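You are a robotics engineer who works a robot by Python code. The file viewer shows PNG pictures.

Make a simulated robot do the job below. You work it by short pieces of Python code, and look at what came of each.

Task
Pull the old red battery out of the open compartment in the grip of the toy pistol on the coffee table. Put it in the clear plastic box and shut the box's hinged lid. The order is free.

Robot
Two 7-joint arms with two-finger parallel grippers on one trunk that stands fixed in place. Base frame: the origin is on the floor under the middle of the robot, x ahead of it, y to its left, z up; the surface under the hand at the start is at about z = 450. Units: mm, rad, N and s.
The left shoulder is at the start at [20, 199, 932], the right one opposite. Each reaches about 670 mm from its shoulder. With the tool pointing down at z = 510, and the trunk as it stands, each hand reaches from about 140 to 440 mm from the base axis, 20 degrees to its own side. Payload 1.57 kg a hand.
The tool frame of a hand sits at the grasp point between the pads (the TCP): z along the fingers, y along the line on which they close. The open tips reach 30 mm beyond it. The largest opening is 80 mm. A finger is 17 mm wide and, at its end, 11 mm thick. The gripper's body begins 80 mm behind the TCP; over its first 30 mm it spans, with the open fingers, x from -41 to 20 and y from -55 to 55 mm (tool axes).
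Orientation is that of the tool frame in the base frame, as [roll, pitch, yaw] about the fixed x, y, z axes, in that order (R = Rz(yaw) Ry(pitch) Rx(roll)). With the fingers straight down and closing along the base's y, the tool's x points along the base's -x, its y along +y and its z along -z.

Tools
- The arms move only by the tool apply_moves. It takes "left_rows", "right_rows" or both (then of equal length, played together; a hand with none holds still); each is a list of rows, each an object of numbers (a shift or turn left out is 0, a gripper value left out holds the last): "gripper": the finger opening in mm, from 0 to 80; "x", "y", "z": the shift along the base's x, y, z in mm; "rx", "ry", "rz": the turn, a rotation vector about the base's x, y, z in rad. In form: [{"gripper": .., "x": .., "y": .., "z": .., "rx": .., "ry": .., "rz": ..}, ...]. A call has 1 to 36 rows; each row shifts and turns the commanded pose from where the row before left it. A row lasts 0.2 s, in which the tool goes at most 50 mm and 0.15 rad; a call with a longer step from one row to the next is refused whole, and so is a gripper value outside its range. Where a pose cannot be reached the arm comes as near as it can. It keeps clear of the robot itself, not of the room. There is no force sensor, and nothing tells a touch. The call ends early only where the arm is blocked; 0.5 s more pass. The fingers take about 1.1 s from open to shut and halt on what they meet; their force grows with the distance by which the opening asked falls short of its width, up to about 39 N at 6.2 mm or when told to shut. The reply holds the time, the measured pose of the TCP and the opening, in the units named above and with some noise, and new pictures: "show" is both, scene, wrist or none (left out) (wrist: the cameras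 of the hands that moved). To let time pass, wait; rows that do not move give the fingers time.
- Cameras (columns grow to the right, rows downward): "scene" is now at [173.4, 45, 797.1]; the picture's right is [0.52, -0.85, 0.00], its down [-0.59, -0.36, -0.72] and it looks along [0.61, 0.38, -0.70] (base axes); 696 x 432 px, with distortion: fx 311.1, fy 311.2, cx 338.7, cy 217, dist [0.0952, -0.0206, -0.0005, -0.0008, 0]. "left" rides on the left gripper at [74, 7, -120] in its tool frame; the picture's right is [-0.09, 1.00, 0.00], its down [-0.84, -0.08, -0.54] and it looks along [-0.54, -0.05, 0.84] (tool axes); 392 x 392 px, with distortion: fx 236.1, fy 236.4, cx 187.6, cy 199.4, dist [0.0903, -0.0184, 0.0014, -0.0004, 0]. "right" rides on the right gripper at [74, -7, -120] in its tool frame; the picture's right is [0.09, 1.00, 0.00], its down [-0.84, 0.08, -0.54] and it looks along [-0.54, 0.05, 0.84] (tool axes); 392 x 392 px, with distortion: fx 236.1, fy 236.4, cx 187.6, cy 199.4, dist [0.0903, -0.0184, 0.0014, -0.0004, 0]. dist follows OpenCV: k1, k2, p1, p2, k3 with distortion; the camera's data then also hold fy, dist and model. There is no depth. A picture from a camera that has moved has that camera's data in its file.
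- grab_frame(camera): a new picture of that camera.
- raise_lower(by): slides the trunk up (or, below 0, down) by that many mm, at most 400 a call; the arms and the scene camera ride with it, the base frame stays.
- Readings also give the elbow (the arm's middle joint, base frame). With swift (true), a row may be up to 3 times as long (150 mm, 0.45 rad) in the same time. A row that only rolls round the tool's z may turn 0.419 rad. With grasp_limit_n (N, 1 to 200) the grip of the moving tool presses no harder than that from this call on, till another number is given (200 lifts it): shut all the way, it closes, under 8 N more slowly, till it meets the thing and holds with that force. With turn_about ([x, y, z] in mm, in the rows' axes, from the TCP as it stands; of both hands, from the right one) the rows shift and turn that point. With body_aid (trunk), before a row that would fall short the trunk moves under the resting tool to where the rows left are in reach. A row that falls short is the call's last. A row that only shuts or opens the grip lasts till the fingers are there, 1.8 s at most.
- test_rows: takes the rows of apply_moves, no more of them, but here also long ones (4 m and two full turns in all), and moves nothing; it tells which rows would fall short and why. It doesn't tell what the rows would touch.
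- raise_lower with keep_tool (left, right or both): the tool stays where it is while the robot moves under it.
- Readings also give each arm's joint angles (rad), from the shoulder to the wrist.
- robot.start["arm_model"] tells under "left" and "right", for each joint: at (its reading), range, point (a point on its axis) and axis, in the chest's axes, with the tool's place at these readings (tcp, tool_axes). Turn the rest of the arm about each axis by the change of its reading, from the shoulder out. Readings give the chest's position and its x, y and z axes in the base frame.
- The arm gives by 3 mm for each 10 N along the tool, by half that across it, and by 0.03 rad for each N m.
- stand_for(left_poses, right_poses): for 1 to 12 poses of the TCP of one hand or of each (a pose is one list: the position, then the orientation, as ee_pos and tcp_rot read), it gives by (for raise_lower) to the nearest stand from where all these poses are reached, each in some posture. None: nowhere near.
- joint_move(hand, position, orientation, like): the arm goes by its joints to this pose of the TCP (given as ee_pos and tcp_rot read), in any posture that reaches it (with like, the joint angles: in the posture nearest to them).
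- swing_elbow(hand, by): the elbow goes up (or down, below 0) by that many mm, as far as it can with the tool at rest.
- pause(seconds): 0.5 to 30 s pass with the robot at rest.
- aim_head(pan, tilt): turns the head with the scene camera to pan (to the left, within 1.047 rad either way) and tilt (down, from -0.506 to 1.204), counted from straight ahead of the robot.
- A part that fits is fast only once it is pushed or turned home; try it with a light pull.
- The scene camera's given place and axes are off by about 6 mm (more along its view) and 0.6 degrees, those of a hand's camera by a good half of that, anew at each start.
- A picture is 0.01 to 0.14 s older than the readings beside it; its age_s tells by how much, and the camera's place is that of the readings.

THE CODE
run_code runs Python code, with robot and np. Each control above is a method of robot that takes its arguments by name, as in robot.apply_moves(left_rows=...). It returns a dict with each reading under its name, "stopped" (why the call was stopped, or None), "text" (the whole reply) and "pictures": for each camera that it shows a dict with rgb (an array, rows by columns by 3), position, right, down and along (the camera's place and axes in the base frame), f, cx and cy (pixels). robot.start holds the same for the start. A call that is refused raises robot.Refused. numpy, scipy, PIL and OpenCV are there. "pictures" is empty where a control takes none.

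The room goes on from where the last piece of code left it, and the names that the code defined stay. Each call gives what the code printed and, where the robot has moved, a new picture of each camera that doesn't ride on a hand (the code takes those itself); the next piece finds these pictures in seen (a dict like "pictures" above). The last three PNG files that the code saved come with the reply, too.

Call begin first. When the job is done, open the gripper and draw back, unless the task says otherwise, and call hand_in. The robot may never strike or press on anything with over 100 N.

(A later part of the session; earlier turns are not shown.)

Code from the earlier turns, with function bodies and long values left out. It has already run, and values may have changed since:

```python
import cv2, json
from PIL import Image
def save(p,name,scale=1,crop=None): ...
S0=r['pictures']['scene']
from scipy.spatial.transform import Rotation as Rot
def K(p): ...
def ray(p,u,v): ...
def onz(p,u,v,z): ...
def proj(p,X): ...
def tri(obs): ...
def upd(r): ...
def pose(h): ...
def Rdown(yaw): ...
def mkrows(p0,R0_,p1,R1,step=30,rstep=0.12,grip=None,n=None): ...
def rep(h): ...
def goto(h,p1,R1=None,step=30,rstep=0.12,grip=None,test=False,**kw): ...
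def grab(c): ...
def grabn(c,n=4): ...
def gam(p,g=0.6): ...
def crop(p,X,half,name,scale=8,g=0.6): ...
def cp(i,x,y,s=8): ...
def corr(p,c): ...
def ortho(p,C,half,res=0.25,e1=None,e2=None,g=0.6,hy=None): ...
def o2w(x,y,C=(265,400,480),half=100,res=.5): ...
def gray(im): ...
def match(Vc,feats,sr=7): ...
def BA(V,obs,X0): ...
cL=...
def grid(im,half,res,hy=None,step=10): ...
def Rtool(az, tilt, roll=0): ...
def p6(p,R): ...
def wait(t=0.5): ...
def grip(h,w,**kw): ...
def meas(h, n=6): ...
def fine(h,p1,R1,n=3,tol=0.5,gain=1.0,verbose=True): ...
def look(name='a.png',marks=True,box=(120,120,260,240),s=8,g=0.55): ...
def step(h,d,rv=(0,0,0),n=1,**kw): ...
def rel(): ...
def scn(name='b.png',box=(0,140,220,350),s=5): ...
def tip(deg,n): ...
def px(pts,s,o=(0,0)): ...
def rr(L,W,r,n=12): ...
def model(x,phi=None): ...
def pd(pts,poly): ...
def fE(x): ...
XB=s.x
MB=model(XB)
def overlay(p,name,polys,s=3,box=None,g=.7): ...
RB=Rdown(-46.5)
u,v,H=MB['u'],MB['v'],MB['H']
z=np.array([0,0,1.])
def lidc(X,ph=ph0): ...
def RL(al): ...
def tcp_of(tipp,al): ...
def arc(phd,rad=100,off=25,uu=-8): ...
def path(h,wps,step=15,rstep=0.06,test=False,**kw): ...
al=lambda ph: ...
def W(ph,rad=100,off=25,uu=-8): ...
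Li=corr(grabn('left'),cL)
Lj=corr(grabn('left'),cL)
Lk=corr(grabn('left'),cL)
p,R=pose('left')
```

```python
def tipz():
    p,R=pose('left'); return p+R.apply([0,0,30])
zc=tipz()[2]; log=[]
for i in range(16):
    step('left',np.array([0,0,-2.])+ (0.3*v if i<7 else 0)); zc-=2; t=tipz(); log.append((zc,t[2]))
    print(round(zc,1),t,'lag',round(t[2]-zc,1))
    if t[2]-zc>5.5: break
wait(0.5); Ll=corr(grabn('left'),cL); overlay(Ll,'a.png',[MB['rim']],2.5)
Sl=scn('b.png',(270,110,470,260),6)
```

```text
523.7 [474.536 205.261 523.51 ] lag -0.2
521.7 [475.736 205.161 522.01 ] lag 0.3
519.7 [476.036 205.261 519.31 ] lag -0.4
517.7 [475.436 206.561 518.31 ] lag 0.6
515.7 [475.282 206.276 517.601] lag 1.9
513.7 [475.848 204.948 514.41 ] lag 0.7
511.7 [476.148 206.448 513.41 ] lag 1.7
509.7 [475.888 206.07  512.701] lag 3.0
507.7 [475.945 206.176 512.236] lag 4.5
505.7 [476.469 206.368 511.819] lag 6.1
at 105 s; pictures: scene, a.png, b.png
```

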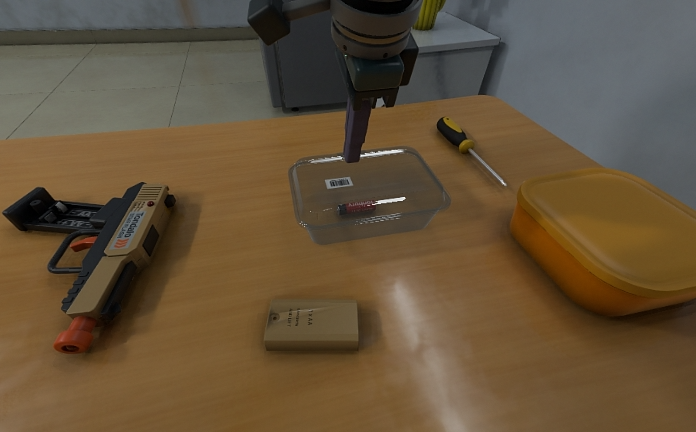

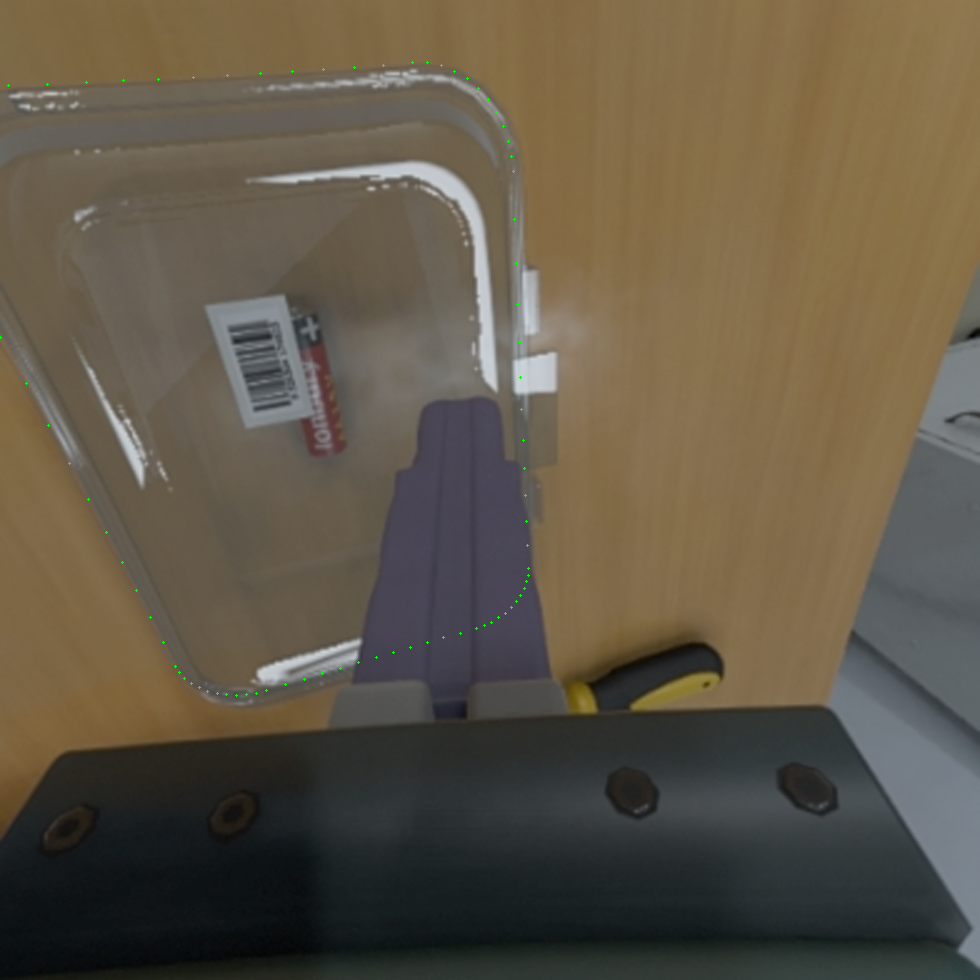

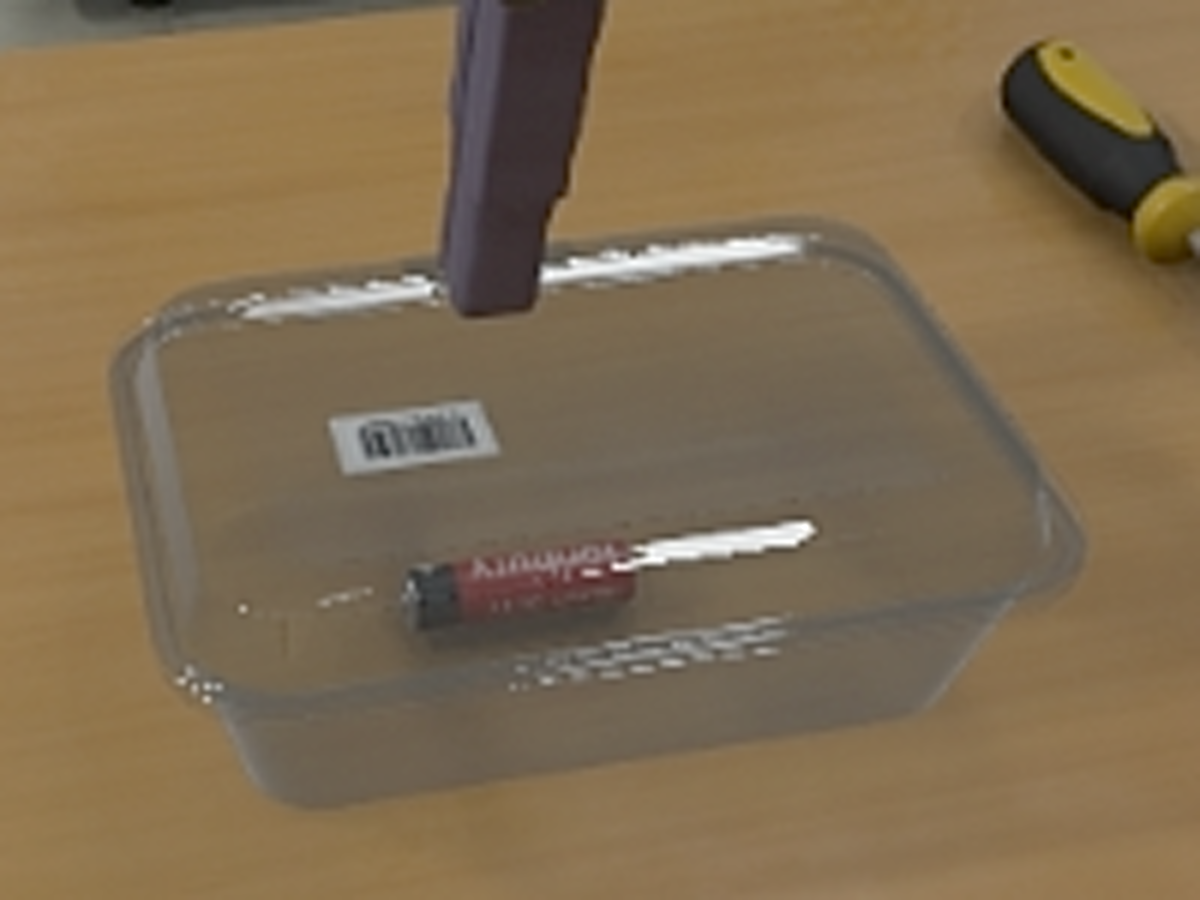

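```python
step('left',[0,0,45],n=9); wait(1.0)
Sm=scn('b.png',(270,110,470,260),6)
c=MB['c']
RS=Rot.from_rotvec(-v*np.radians(42))*RB; print(RS.apply([0,0,1]),u)
pa=c-135*u+20*v; pa[2]=580
pb=c-130*u+20*v; pb[2]=508
path('left',[(pa,RL(5)),(pa,RS),(pb,RS)],step=25,rstep=0.1,test=True)
print('cam',pb+RS.apply([74,7,-120]))
```

```text
[ 0.46  -0.486 -0.743] [ 0.688 -0.726  0.   ]
17 every row is in reach
cam [291.727 384.309 547.659]
at 108 s; pictures: scene, b.png
```

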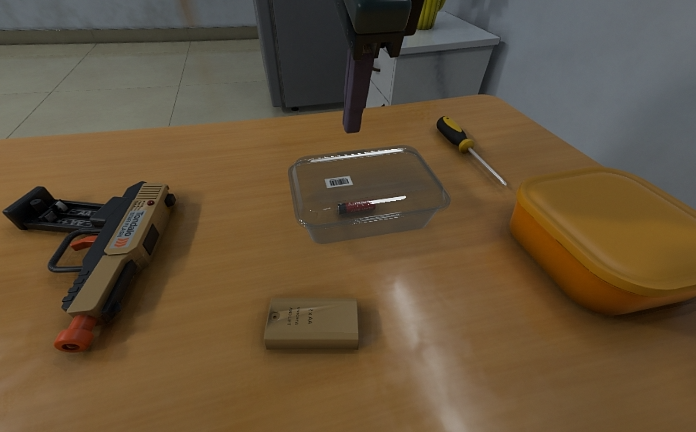

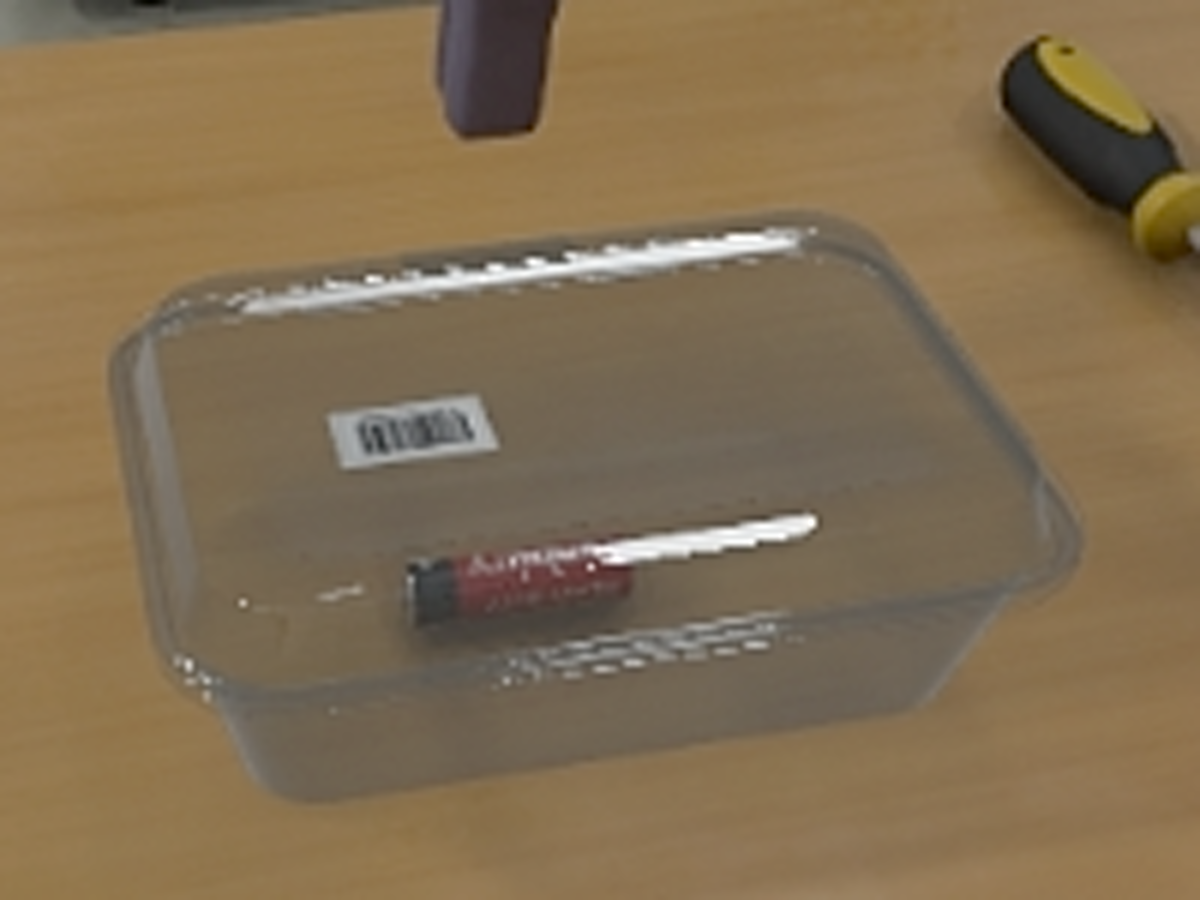

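```python
path('left',[(pa,RL(5)),(pa,RS),(pb,RS)],step=15,rstep=0.07)
wait(0.5); Lm=corr(grabn('left',6),cL); save(gam(Lm,.7),'a.png',3)
uv=proj(Lm,MB['rim']); print(uv.min(0),uv.max(0))
b=(int(max(0,uv[:,0].min()-15)),int(uv[:,1].min()-50),int(min(392,uv[:,0].max()+25)),int(uv[:,1].max()+40))
save(gam(Lm,.7),'b.png',6,b); print(b)
```

```text
left [381.  281.4 507. ] rpy [3.129, 0.736, 2.319] w 0.2 q [0.744, 1.185, -1.34, 1.44, 2.14, -0.466, -1.169] elb [99.3, 412.5, 787.5] chest z 865.8 stopped None
[ 89.796 188.92 ] [238.179 229.814]
(74, 138, 263, 269)
at 114 s; pictures: scene, a.png, b.png
```

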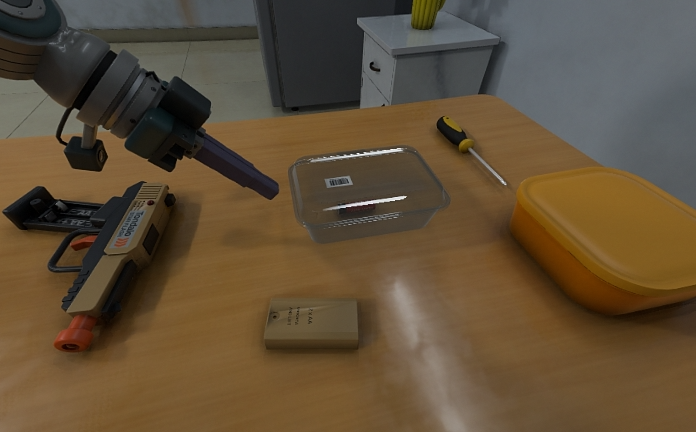

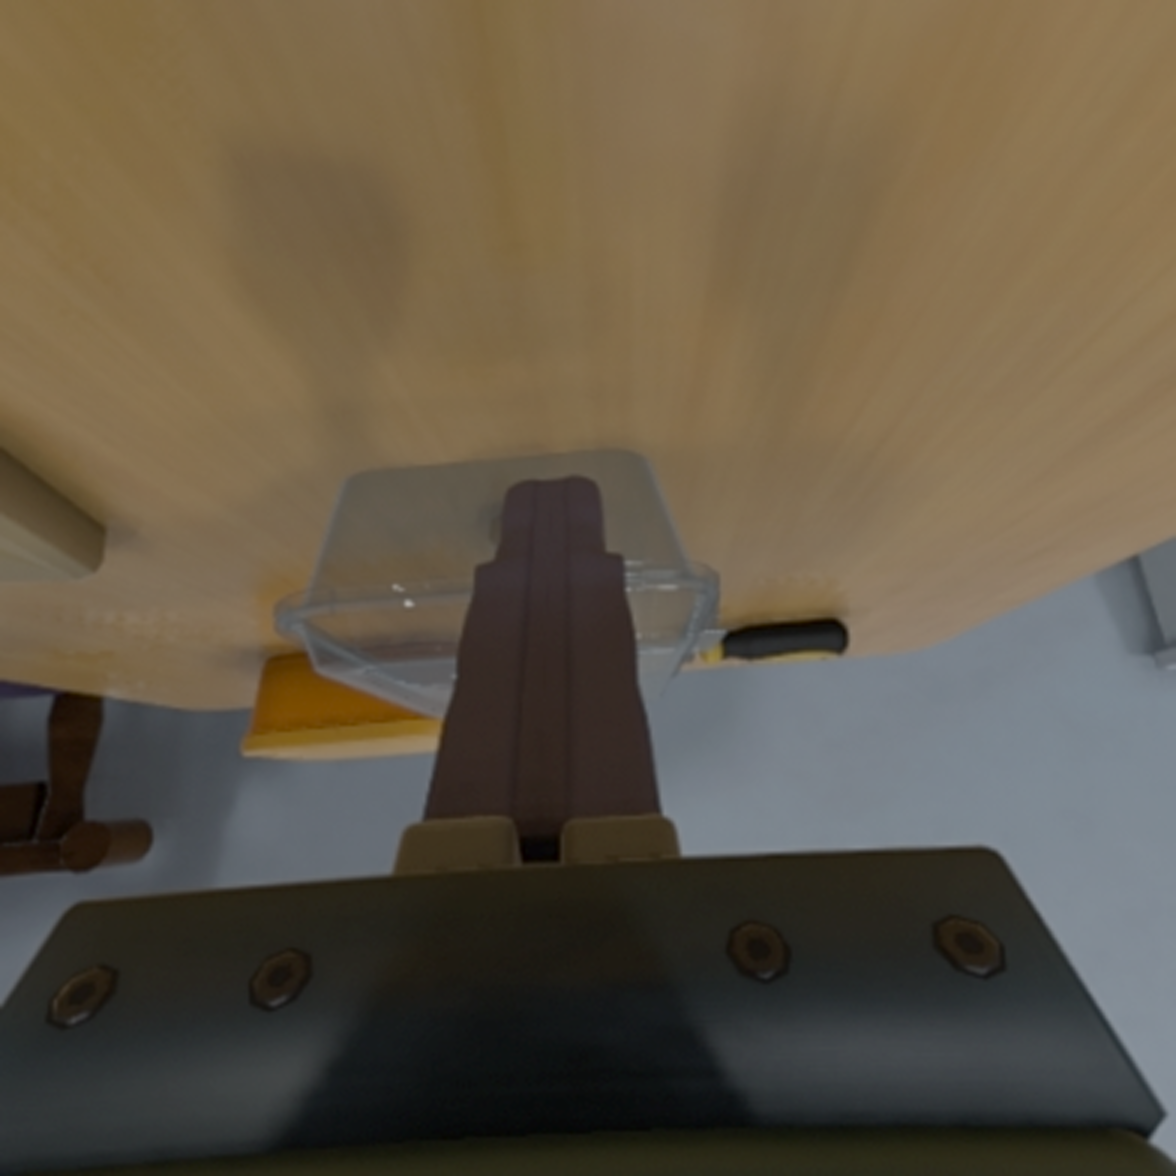

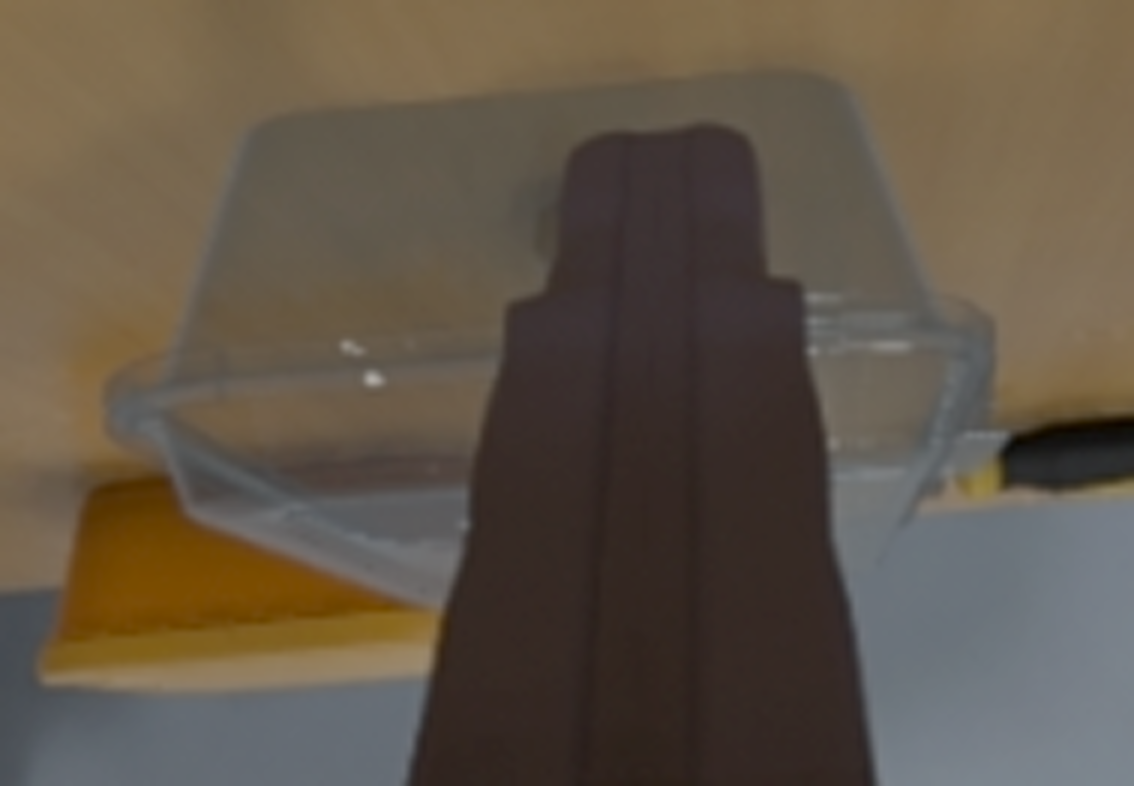

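```python
grip('left',80,grasp_limit_n=200); wait(0.5); Ln=corr(grabn('left',6),cL)
Cc=c-89.5*u; Cc[2]=485
def st(im):
    g=im.astype(float); lo,hi=np.percentile(g,2),np.percentile(g,99.7); return np.clip((g-lo)/(hi-lo)*255,0,255).astype(np.uint8)
ims=[grid(st(ortho(q,Cc,80,0.125,e1=v,e2=-z,hy=40,g=.8)),80,.125,40) for q in (Lm,Ln)]
Image.fromarray(np.vstack(ims)).save('a.png')
```

```text
left width 79.9
at 116 s; pictures: scene, a.png
```

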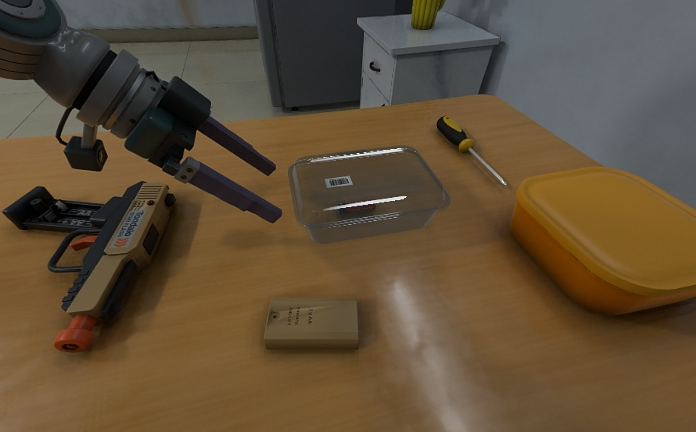

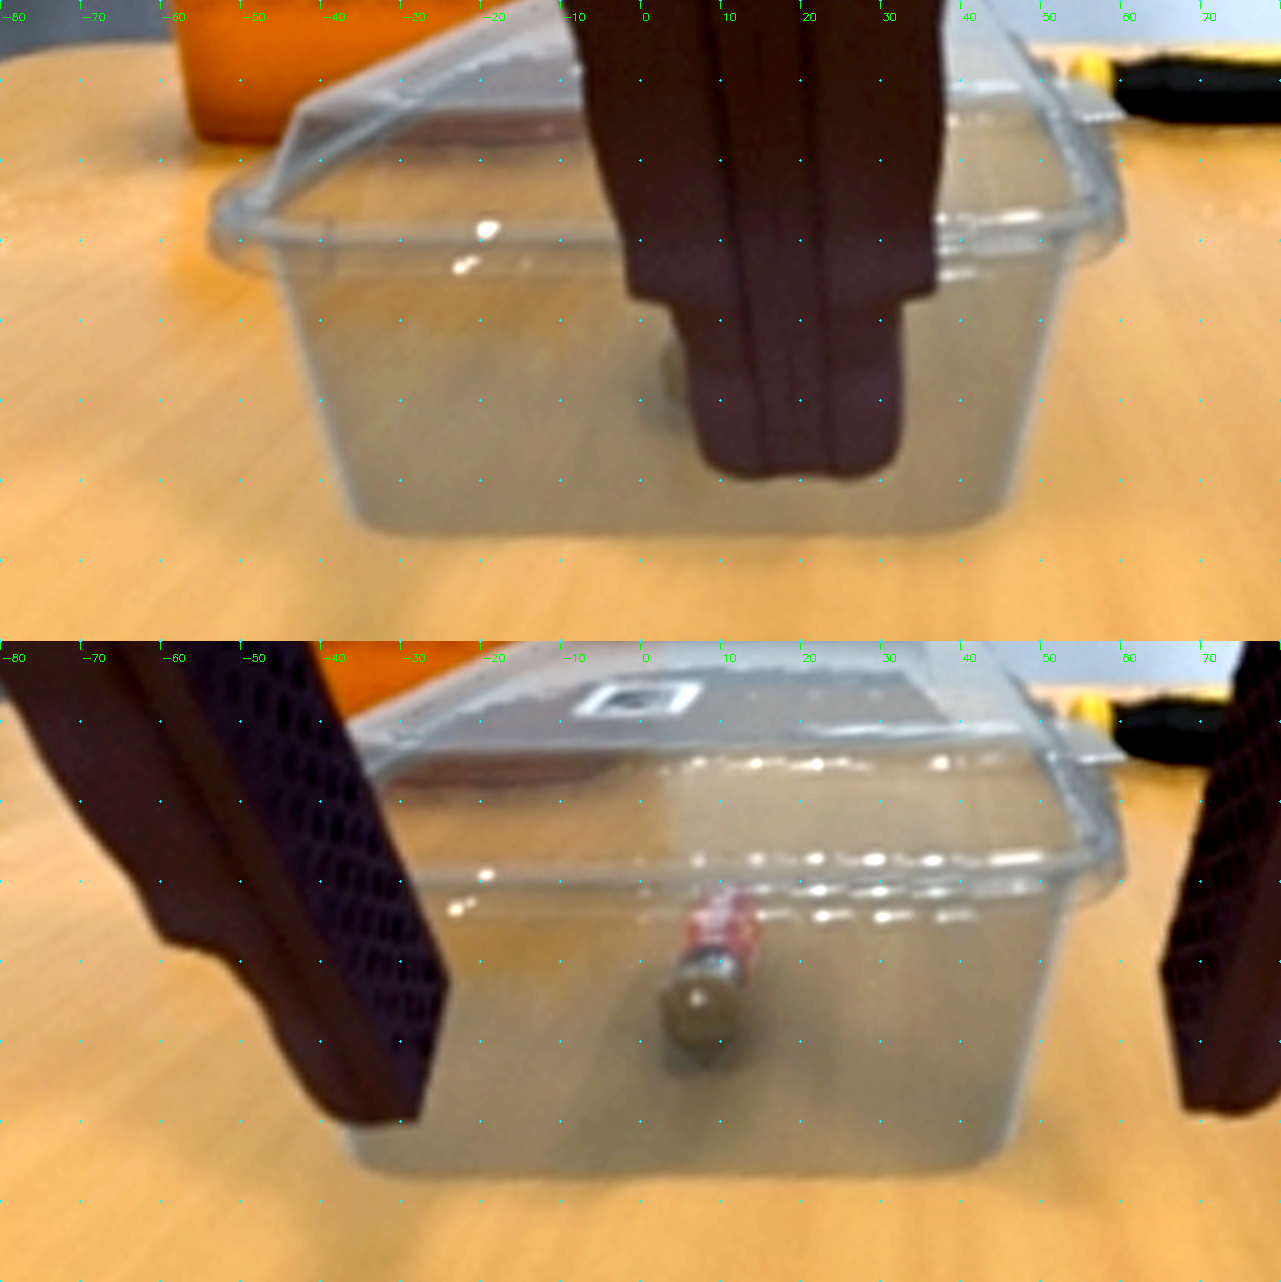

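```python
Cc=c-89.5*u; Cc[2]=503
o1=ortho(Lm,Cc,65,0.125,e1=v,e2=-z,hy=16,g=.8); o2=ortho(Ln,Cc,65,0.125,e1=v,e2=-z,hy=16,g=.8)
m=np.zeros(o1.shape[:2],bool); m[:,int((65-18)*8):int((65+45)*8)]=True
o=np.where(m[...,None],o2,o1)
g=cv2.cvtColor(o,cv2.COLOR_RGB2GRAY).astype(float)
bl=o[...,2].astype(float)
bl=cv2.blur(bl,(25,1)); lo,hi=np.percentile(bl,1),np.percentile(bl,98)
im=cv2.resize(np.clip((bl-lo)/(hi-lo)*255,0,255).astype(np.uint8),None,fx=1,fy=3,interpolation=cv2.INTER_CUBIC)
im=cv2.cvtColor(im,cv2.COLOR_GRAY2RGB)
for y in range(0,im.shape[0],48):
    for x in range(0,im.shape[1],80): cv2.circle(im,(x,y),1,(0,255,0),-1)
Image.fromarray(im).save('a.png')
```

```text
at 116 s; pictures: a.png
```

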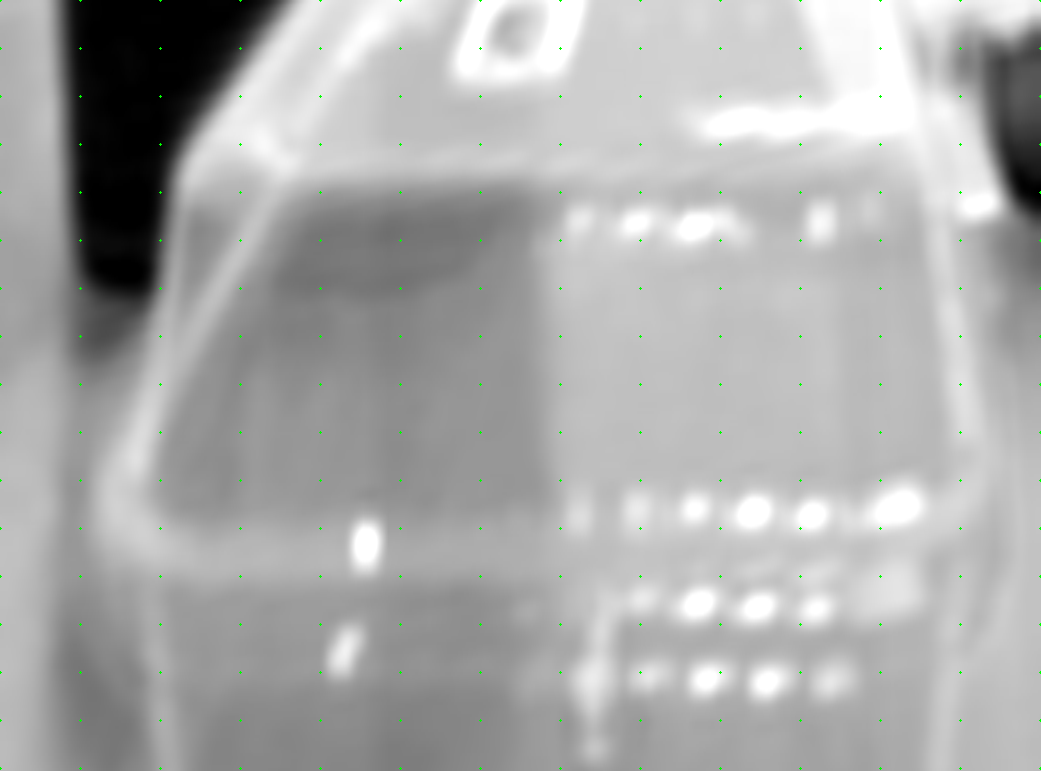

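```python
p,R=pose('left')
pc=c-150*u+10*v; pc[2]=620
path('left',[(pc,RS),(np.array([280,320,670.]),RB)],step=20,rstep=0.08)
wait(2.0)
Lz=corr(grabn('left'),cL); overlay(Lz,'a.png',[MB['rim']],3)
Sz=grabn('scene'); save(gam(Sz,.8),'b.png',2)
for n,a,b,zz in [('muzzle',(131,357),(73,342),466),('led',(176.5,233.5),(150,202),482),('screw',(73.5,237.5),(35,202),475),('cover',(315,353),(311,323),465),('driver',(455,178),(465,146),461)]:
    A=onz(S0,*a,zz);Bq=onz(Sz,*b,zz); print(n,A,Bq,np.linalg.norm(A-Bq).round(1))
rep('right')
```

```text
left [279.6 320.6 667.8] rpy [-3.14, -0.005, 2.331] w 79.9 q [1.194, 1.384, -1.105, 2.04, 1.553, -1.689, -0.173] elb [87.6, 428.8, 852.5] chest z 865.8 stopped None
muzzle [182.113 296.194 466.   ] [164.974 298.38  466.   ] 17.3
led [309.436 384.738 482.   ] [299.216 381.838 482.   ] 10.6
screw [240.354 497.755 475.   ] [236.1   498.202 475.   ] 4.3
cover [278.797 138.481 465.   ] [277.766 138.204 465.   ] 1.1
driver [660.11  103.228 461.   ] [656.214 103.807 461.   ] 3.9
right [ 338.3 -110.5  730.1] rpy [3.141, 0.001, -3.141] w 80.0 q [1.587, 0.532, -1.288, 1.73, -1.51, 1.855, -1.934] elb [235.8, -298.8, 877.6] chest z 865.8 stopped None
at 122 s; pictures: scene, a.png, b.png
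```

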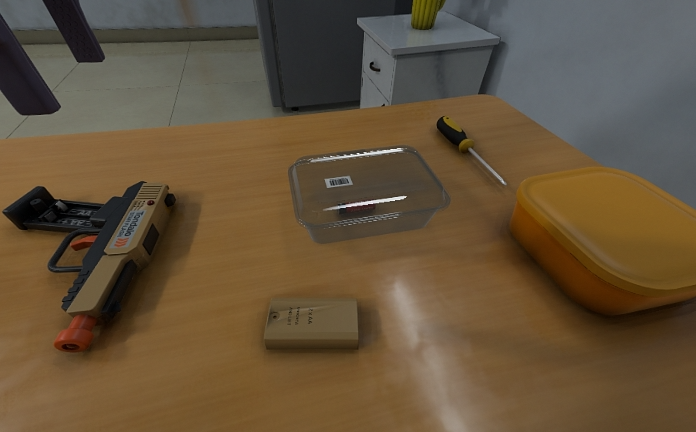

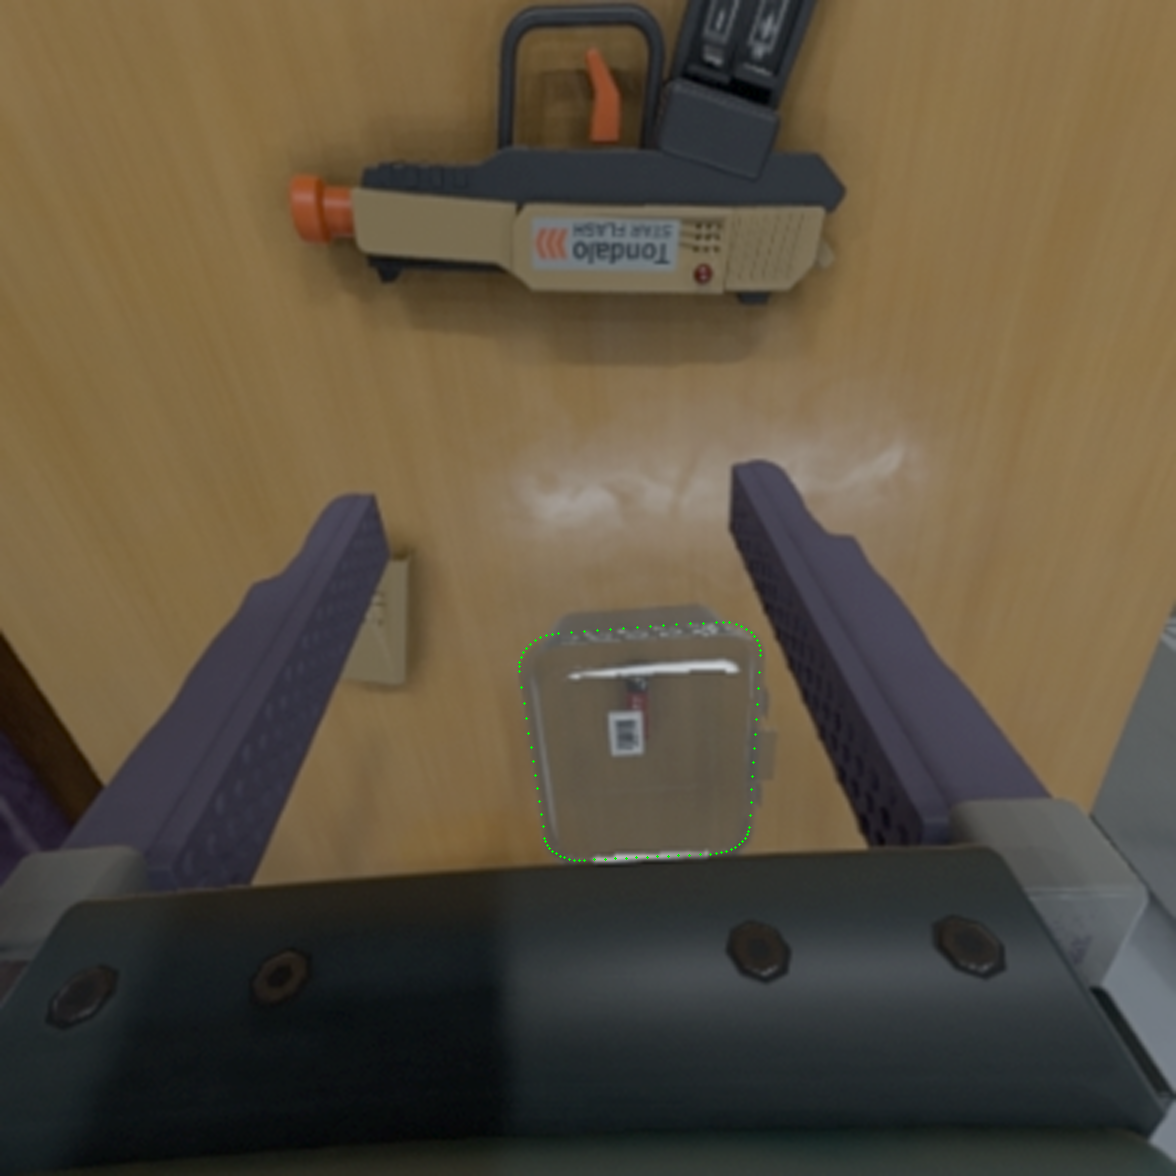

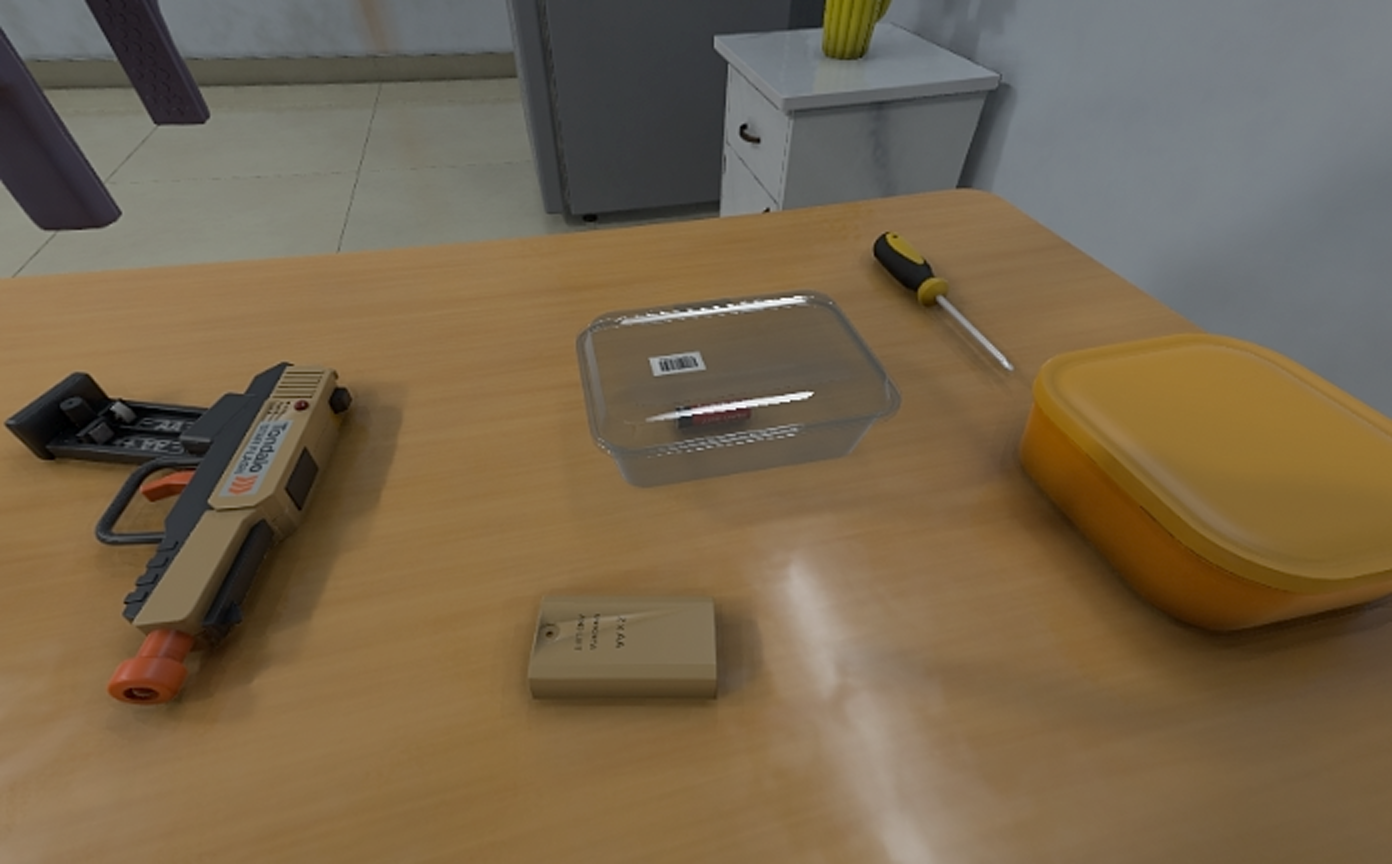

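Request:
hand_in()

```text
Handed in.
```

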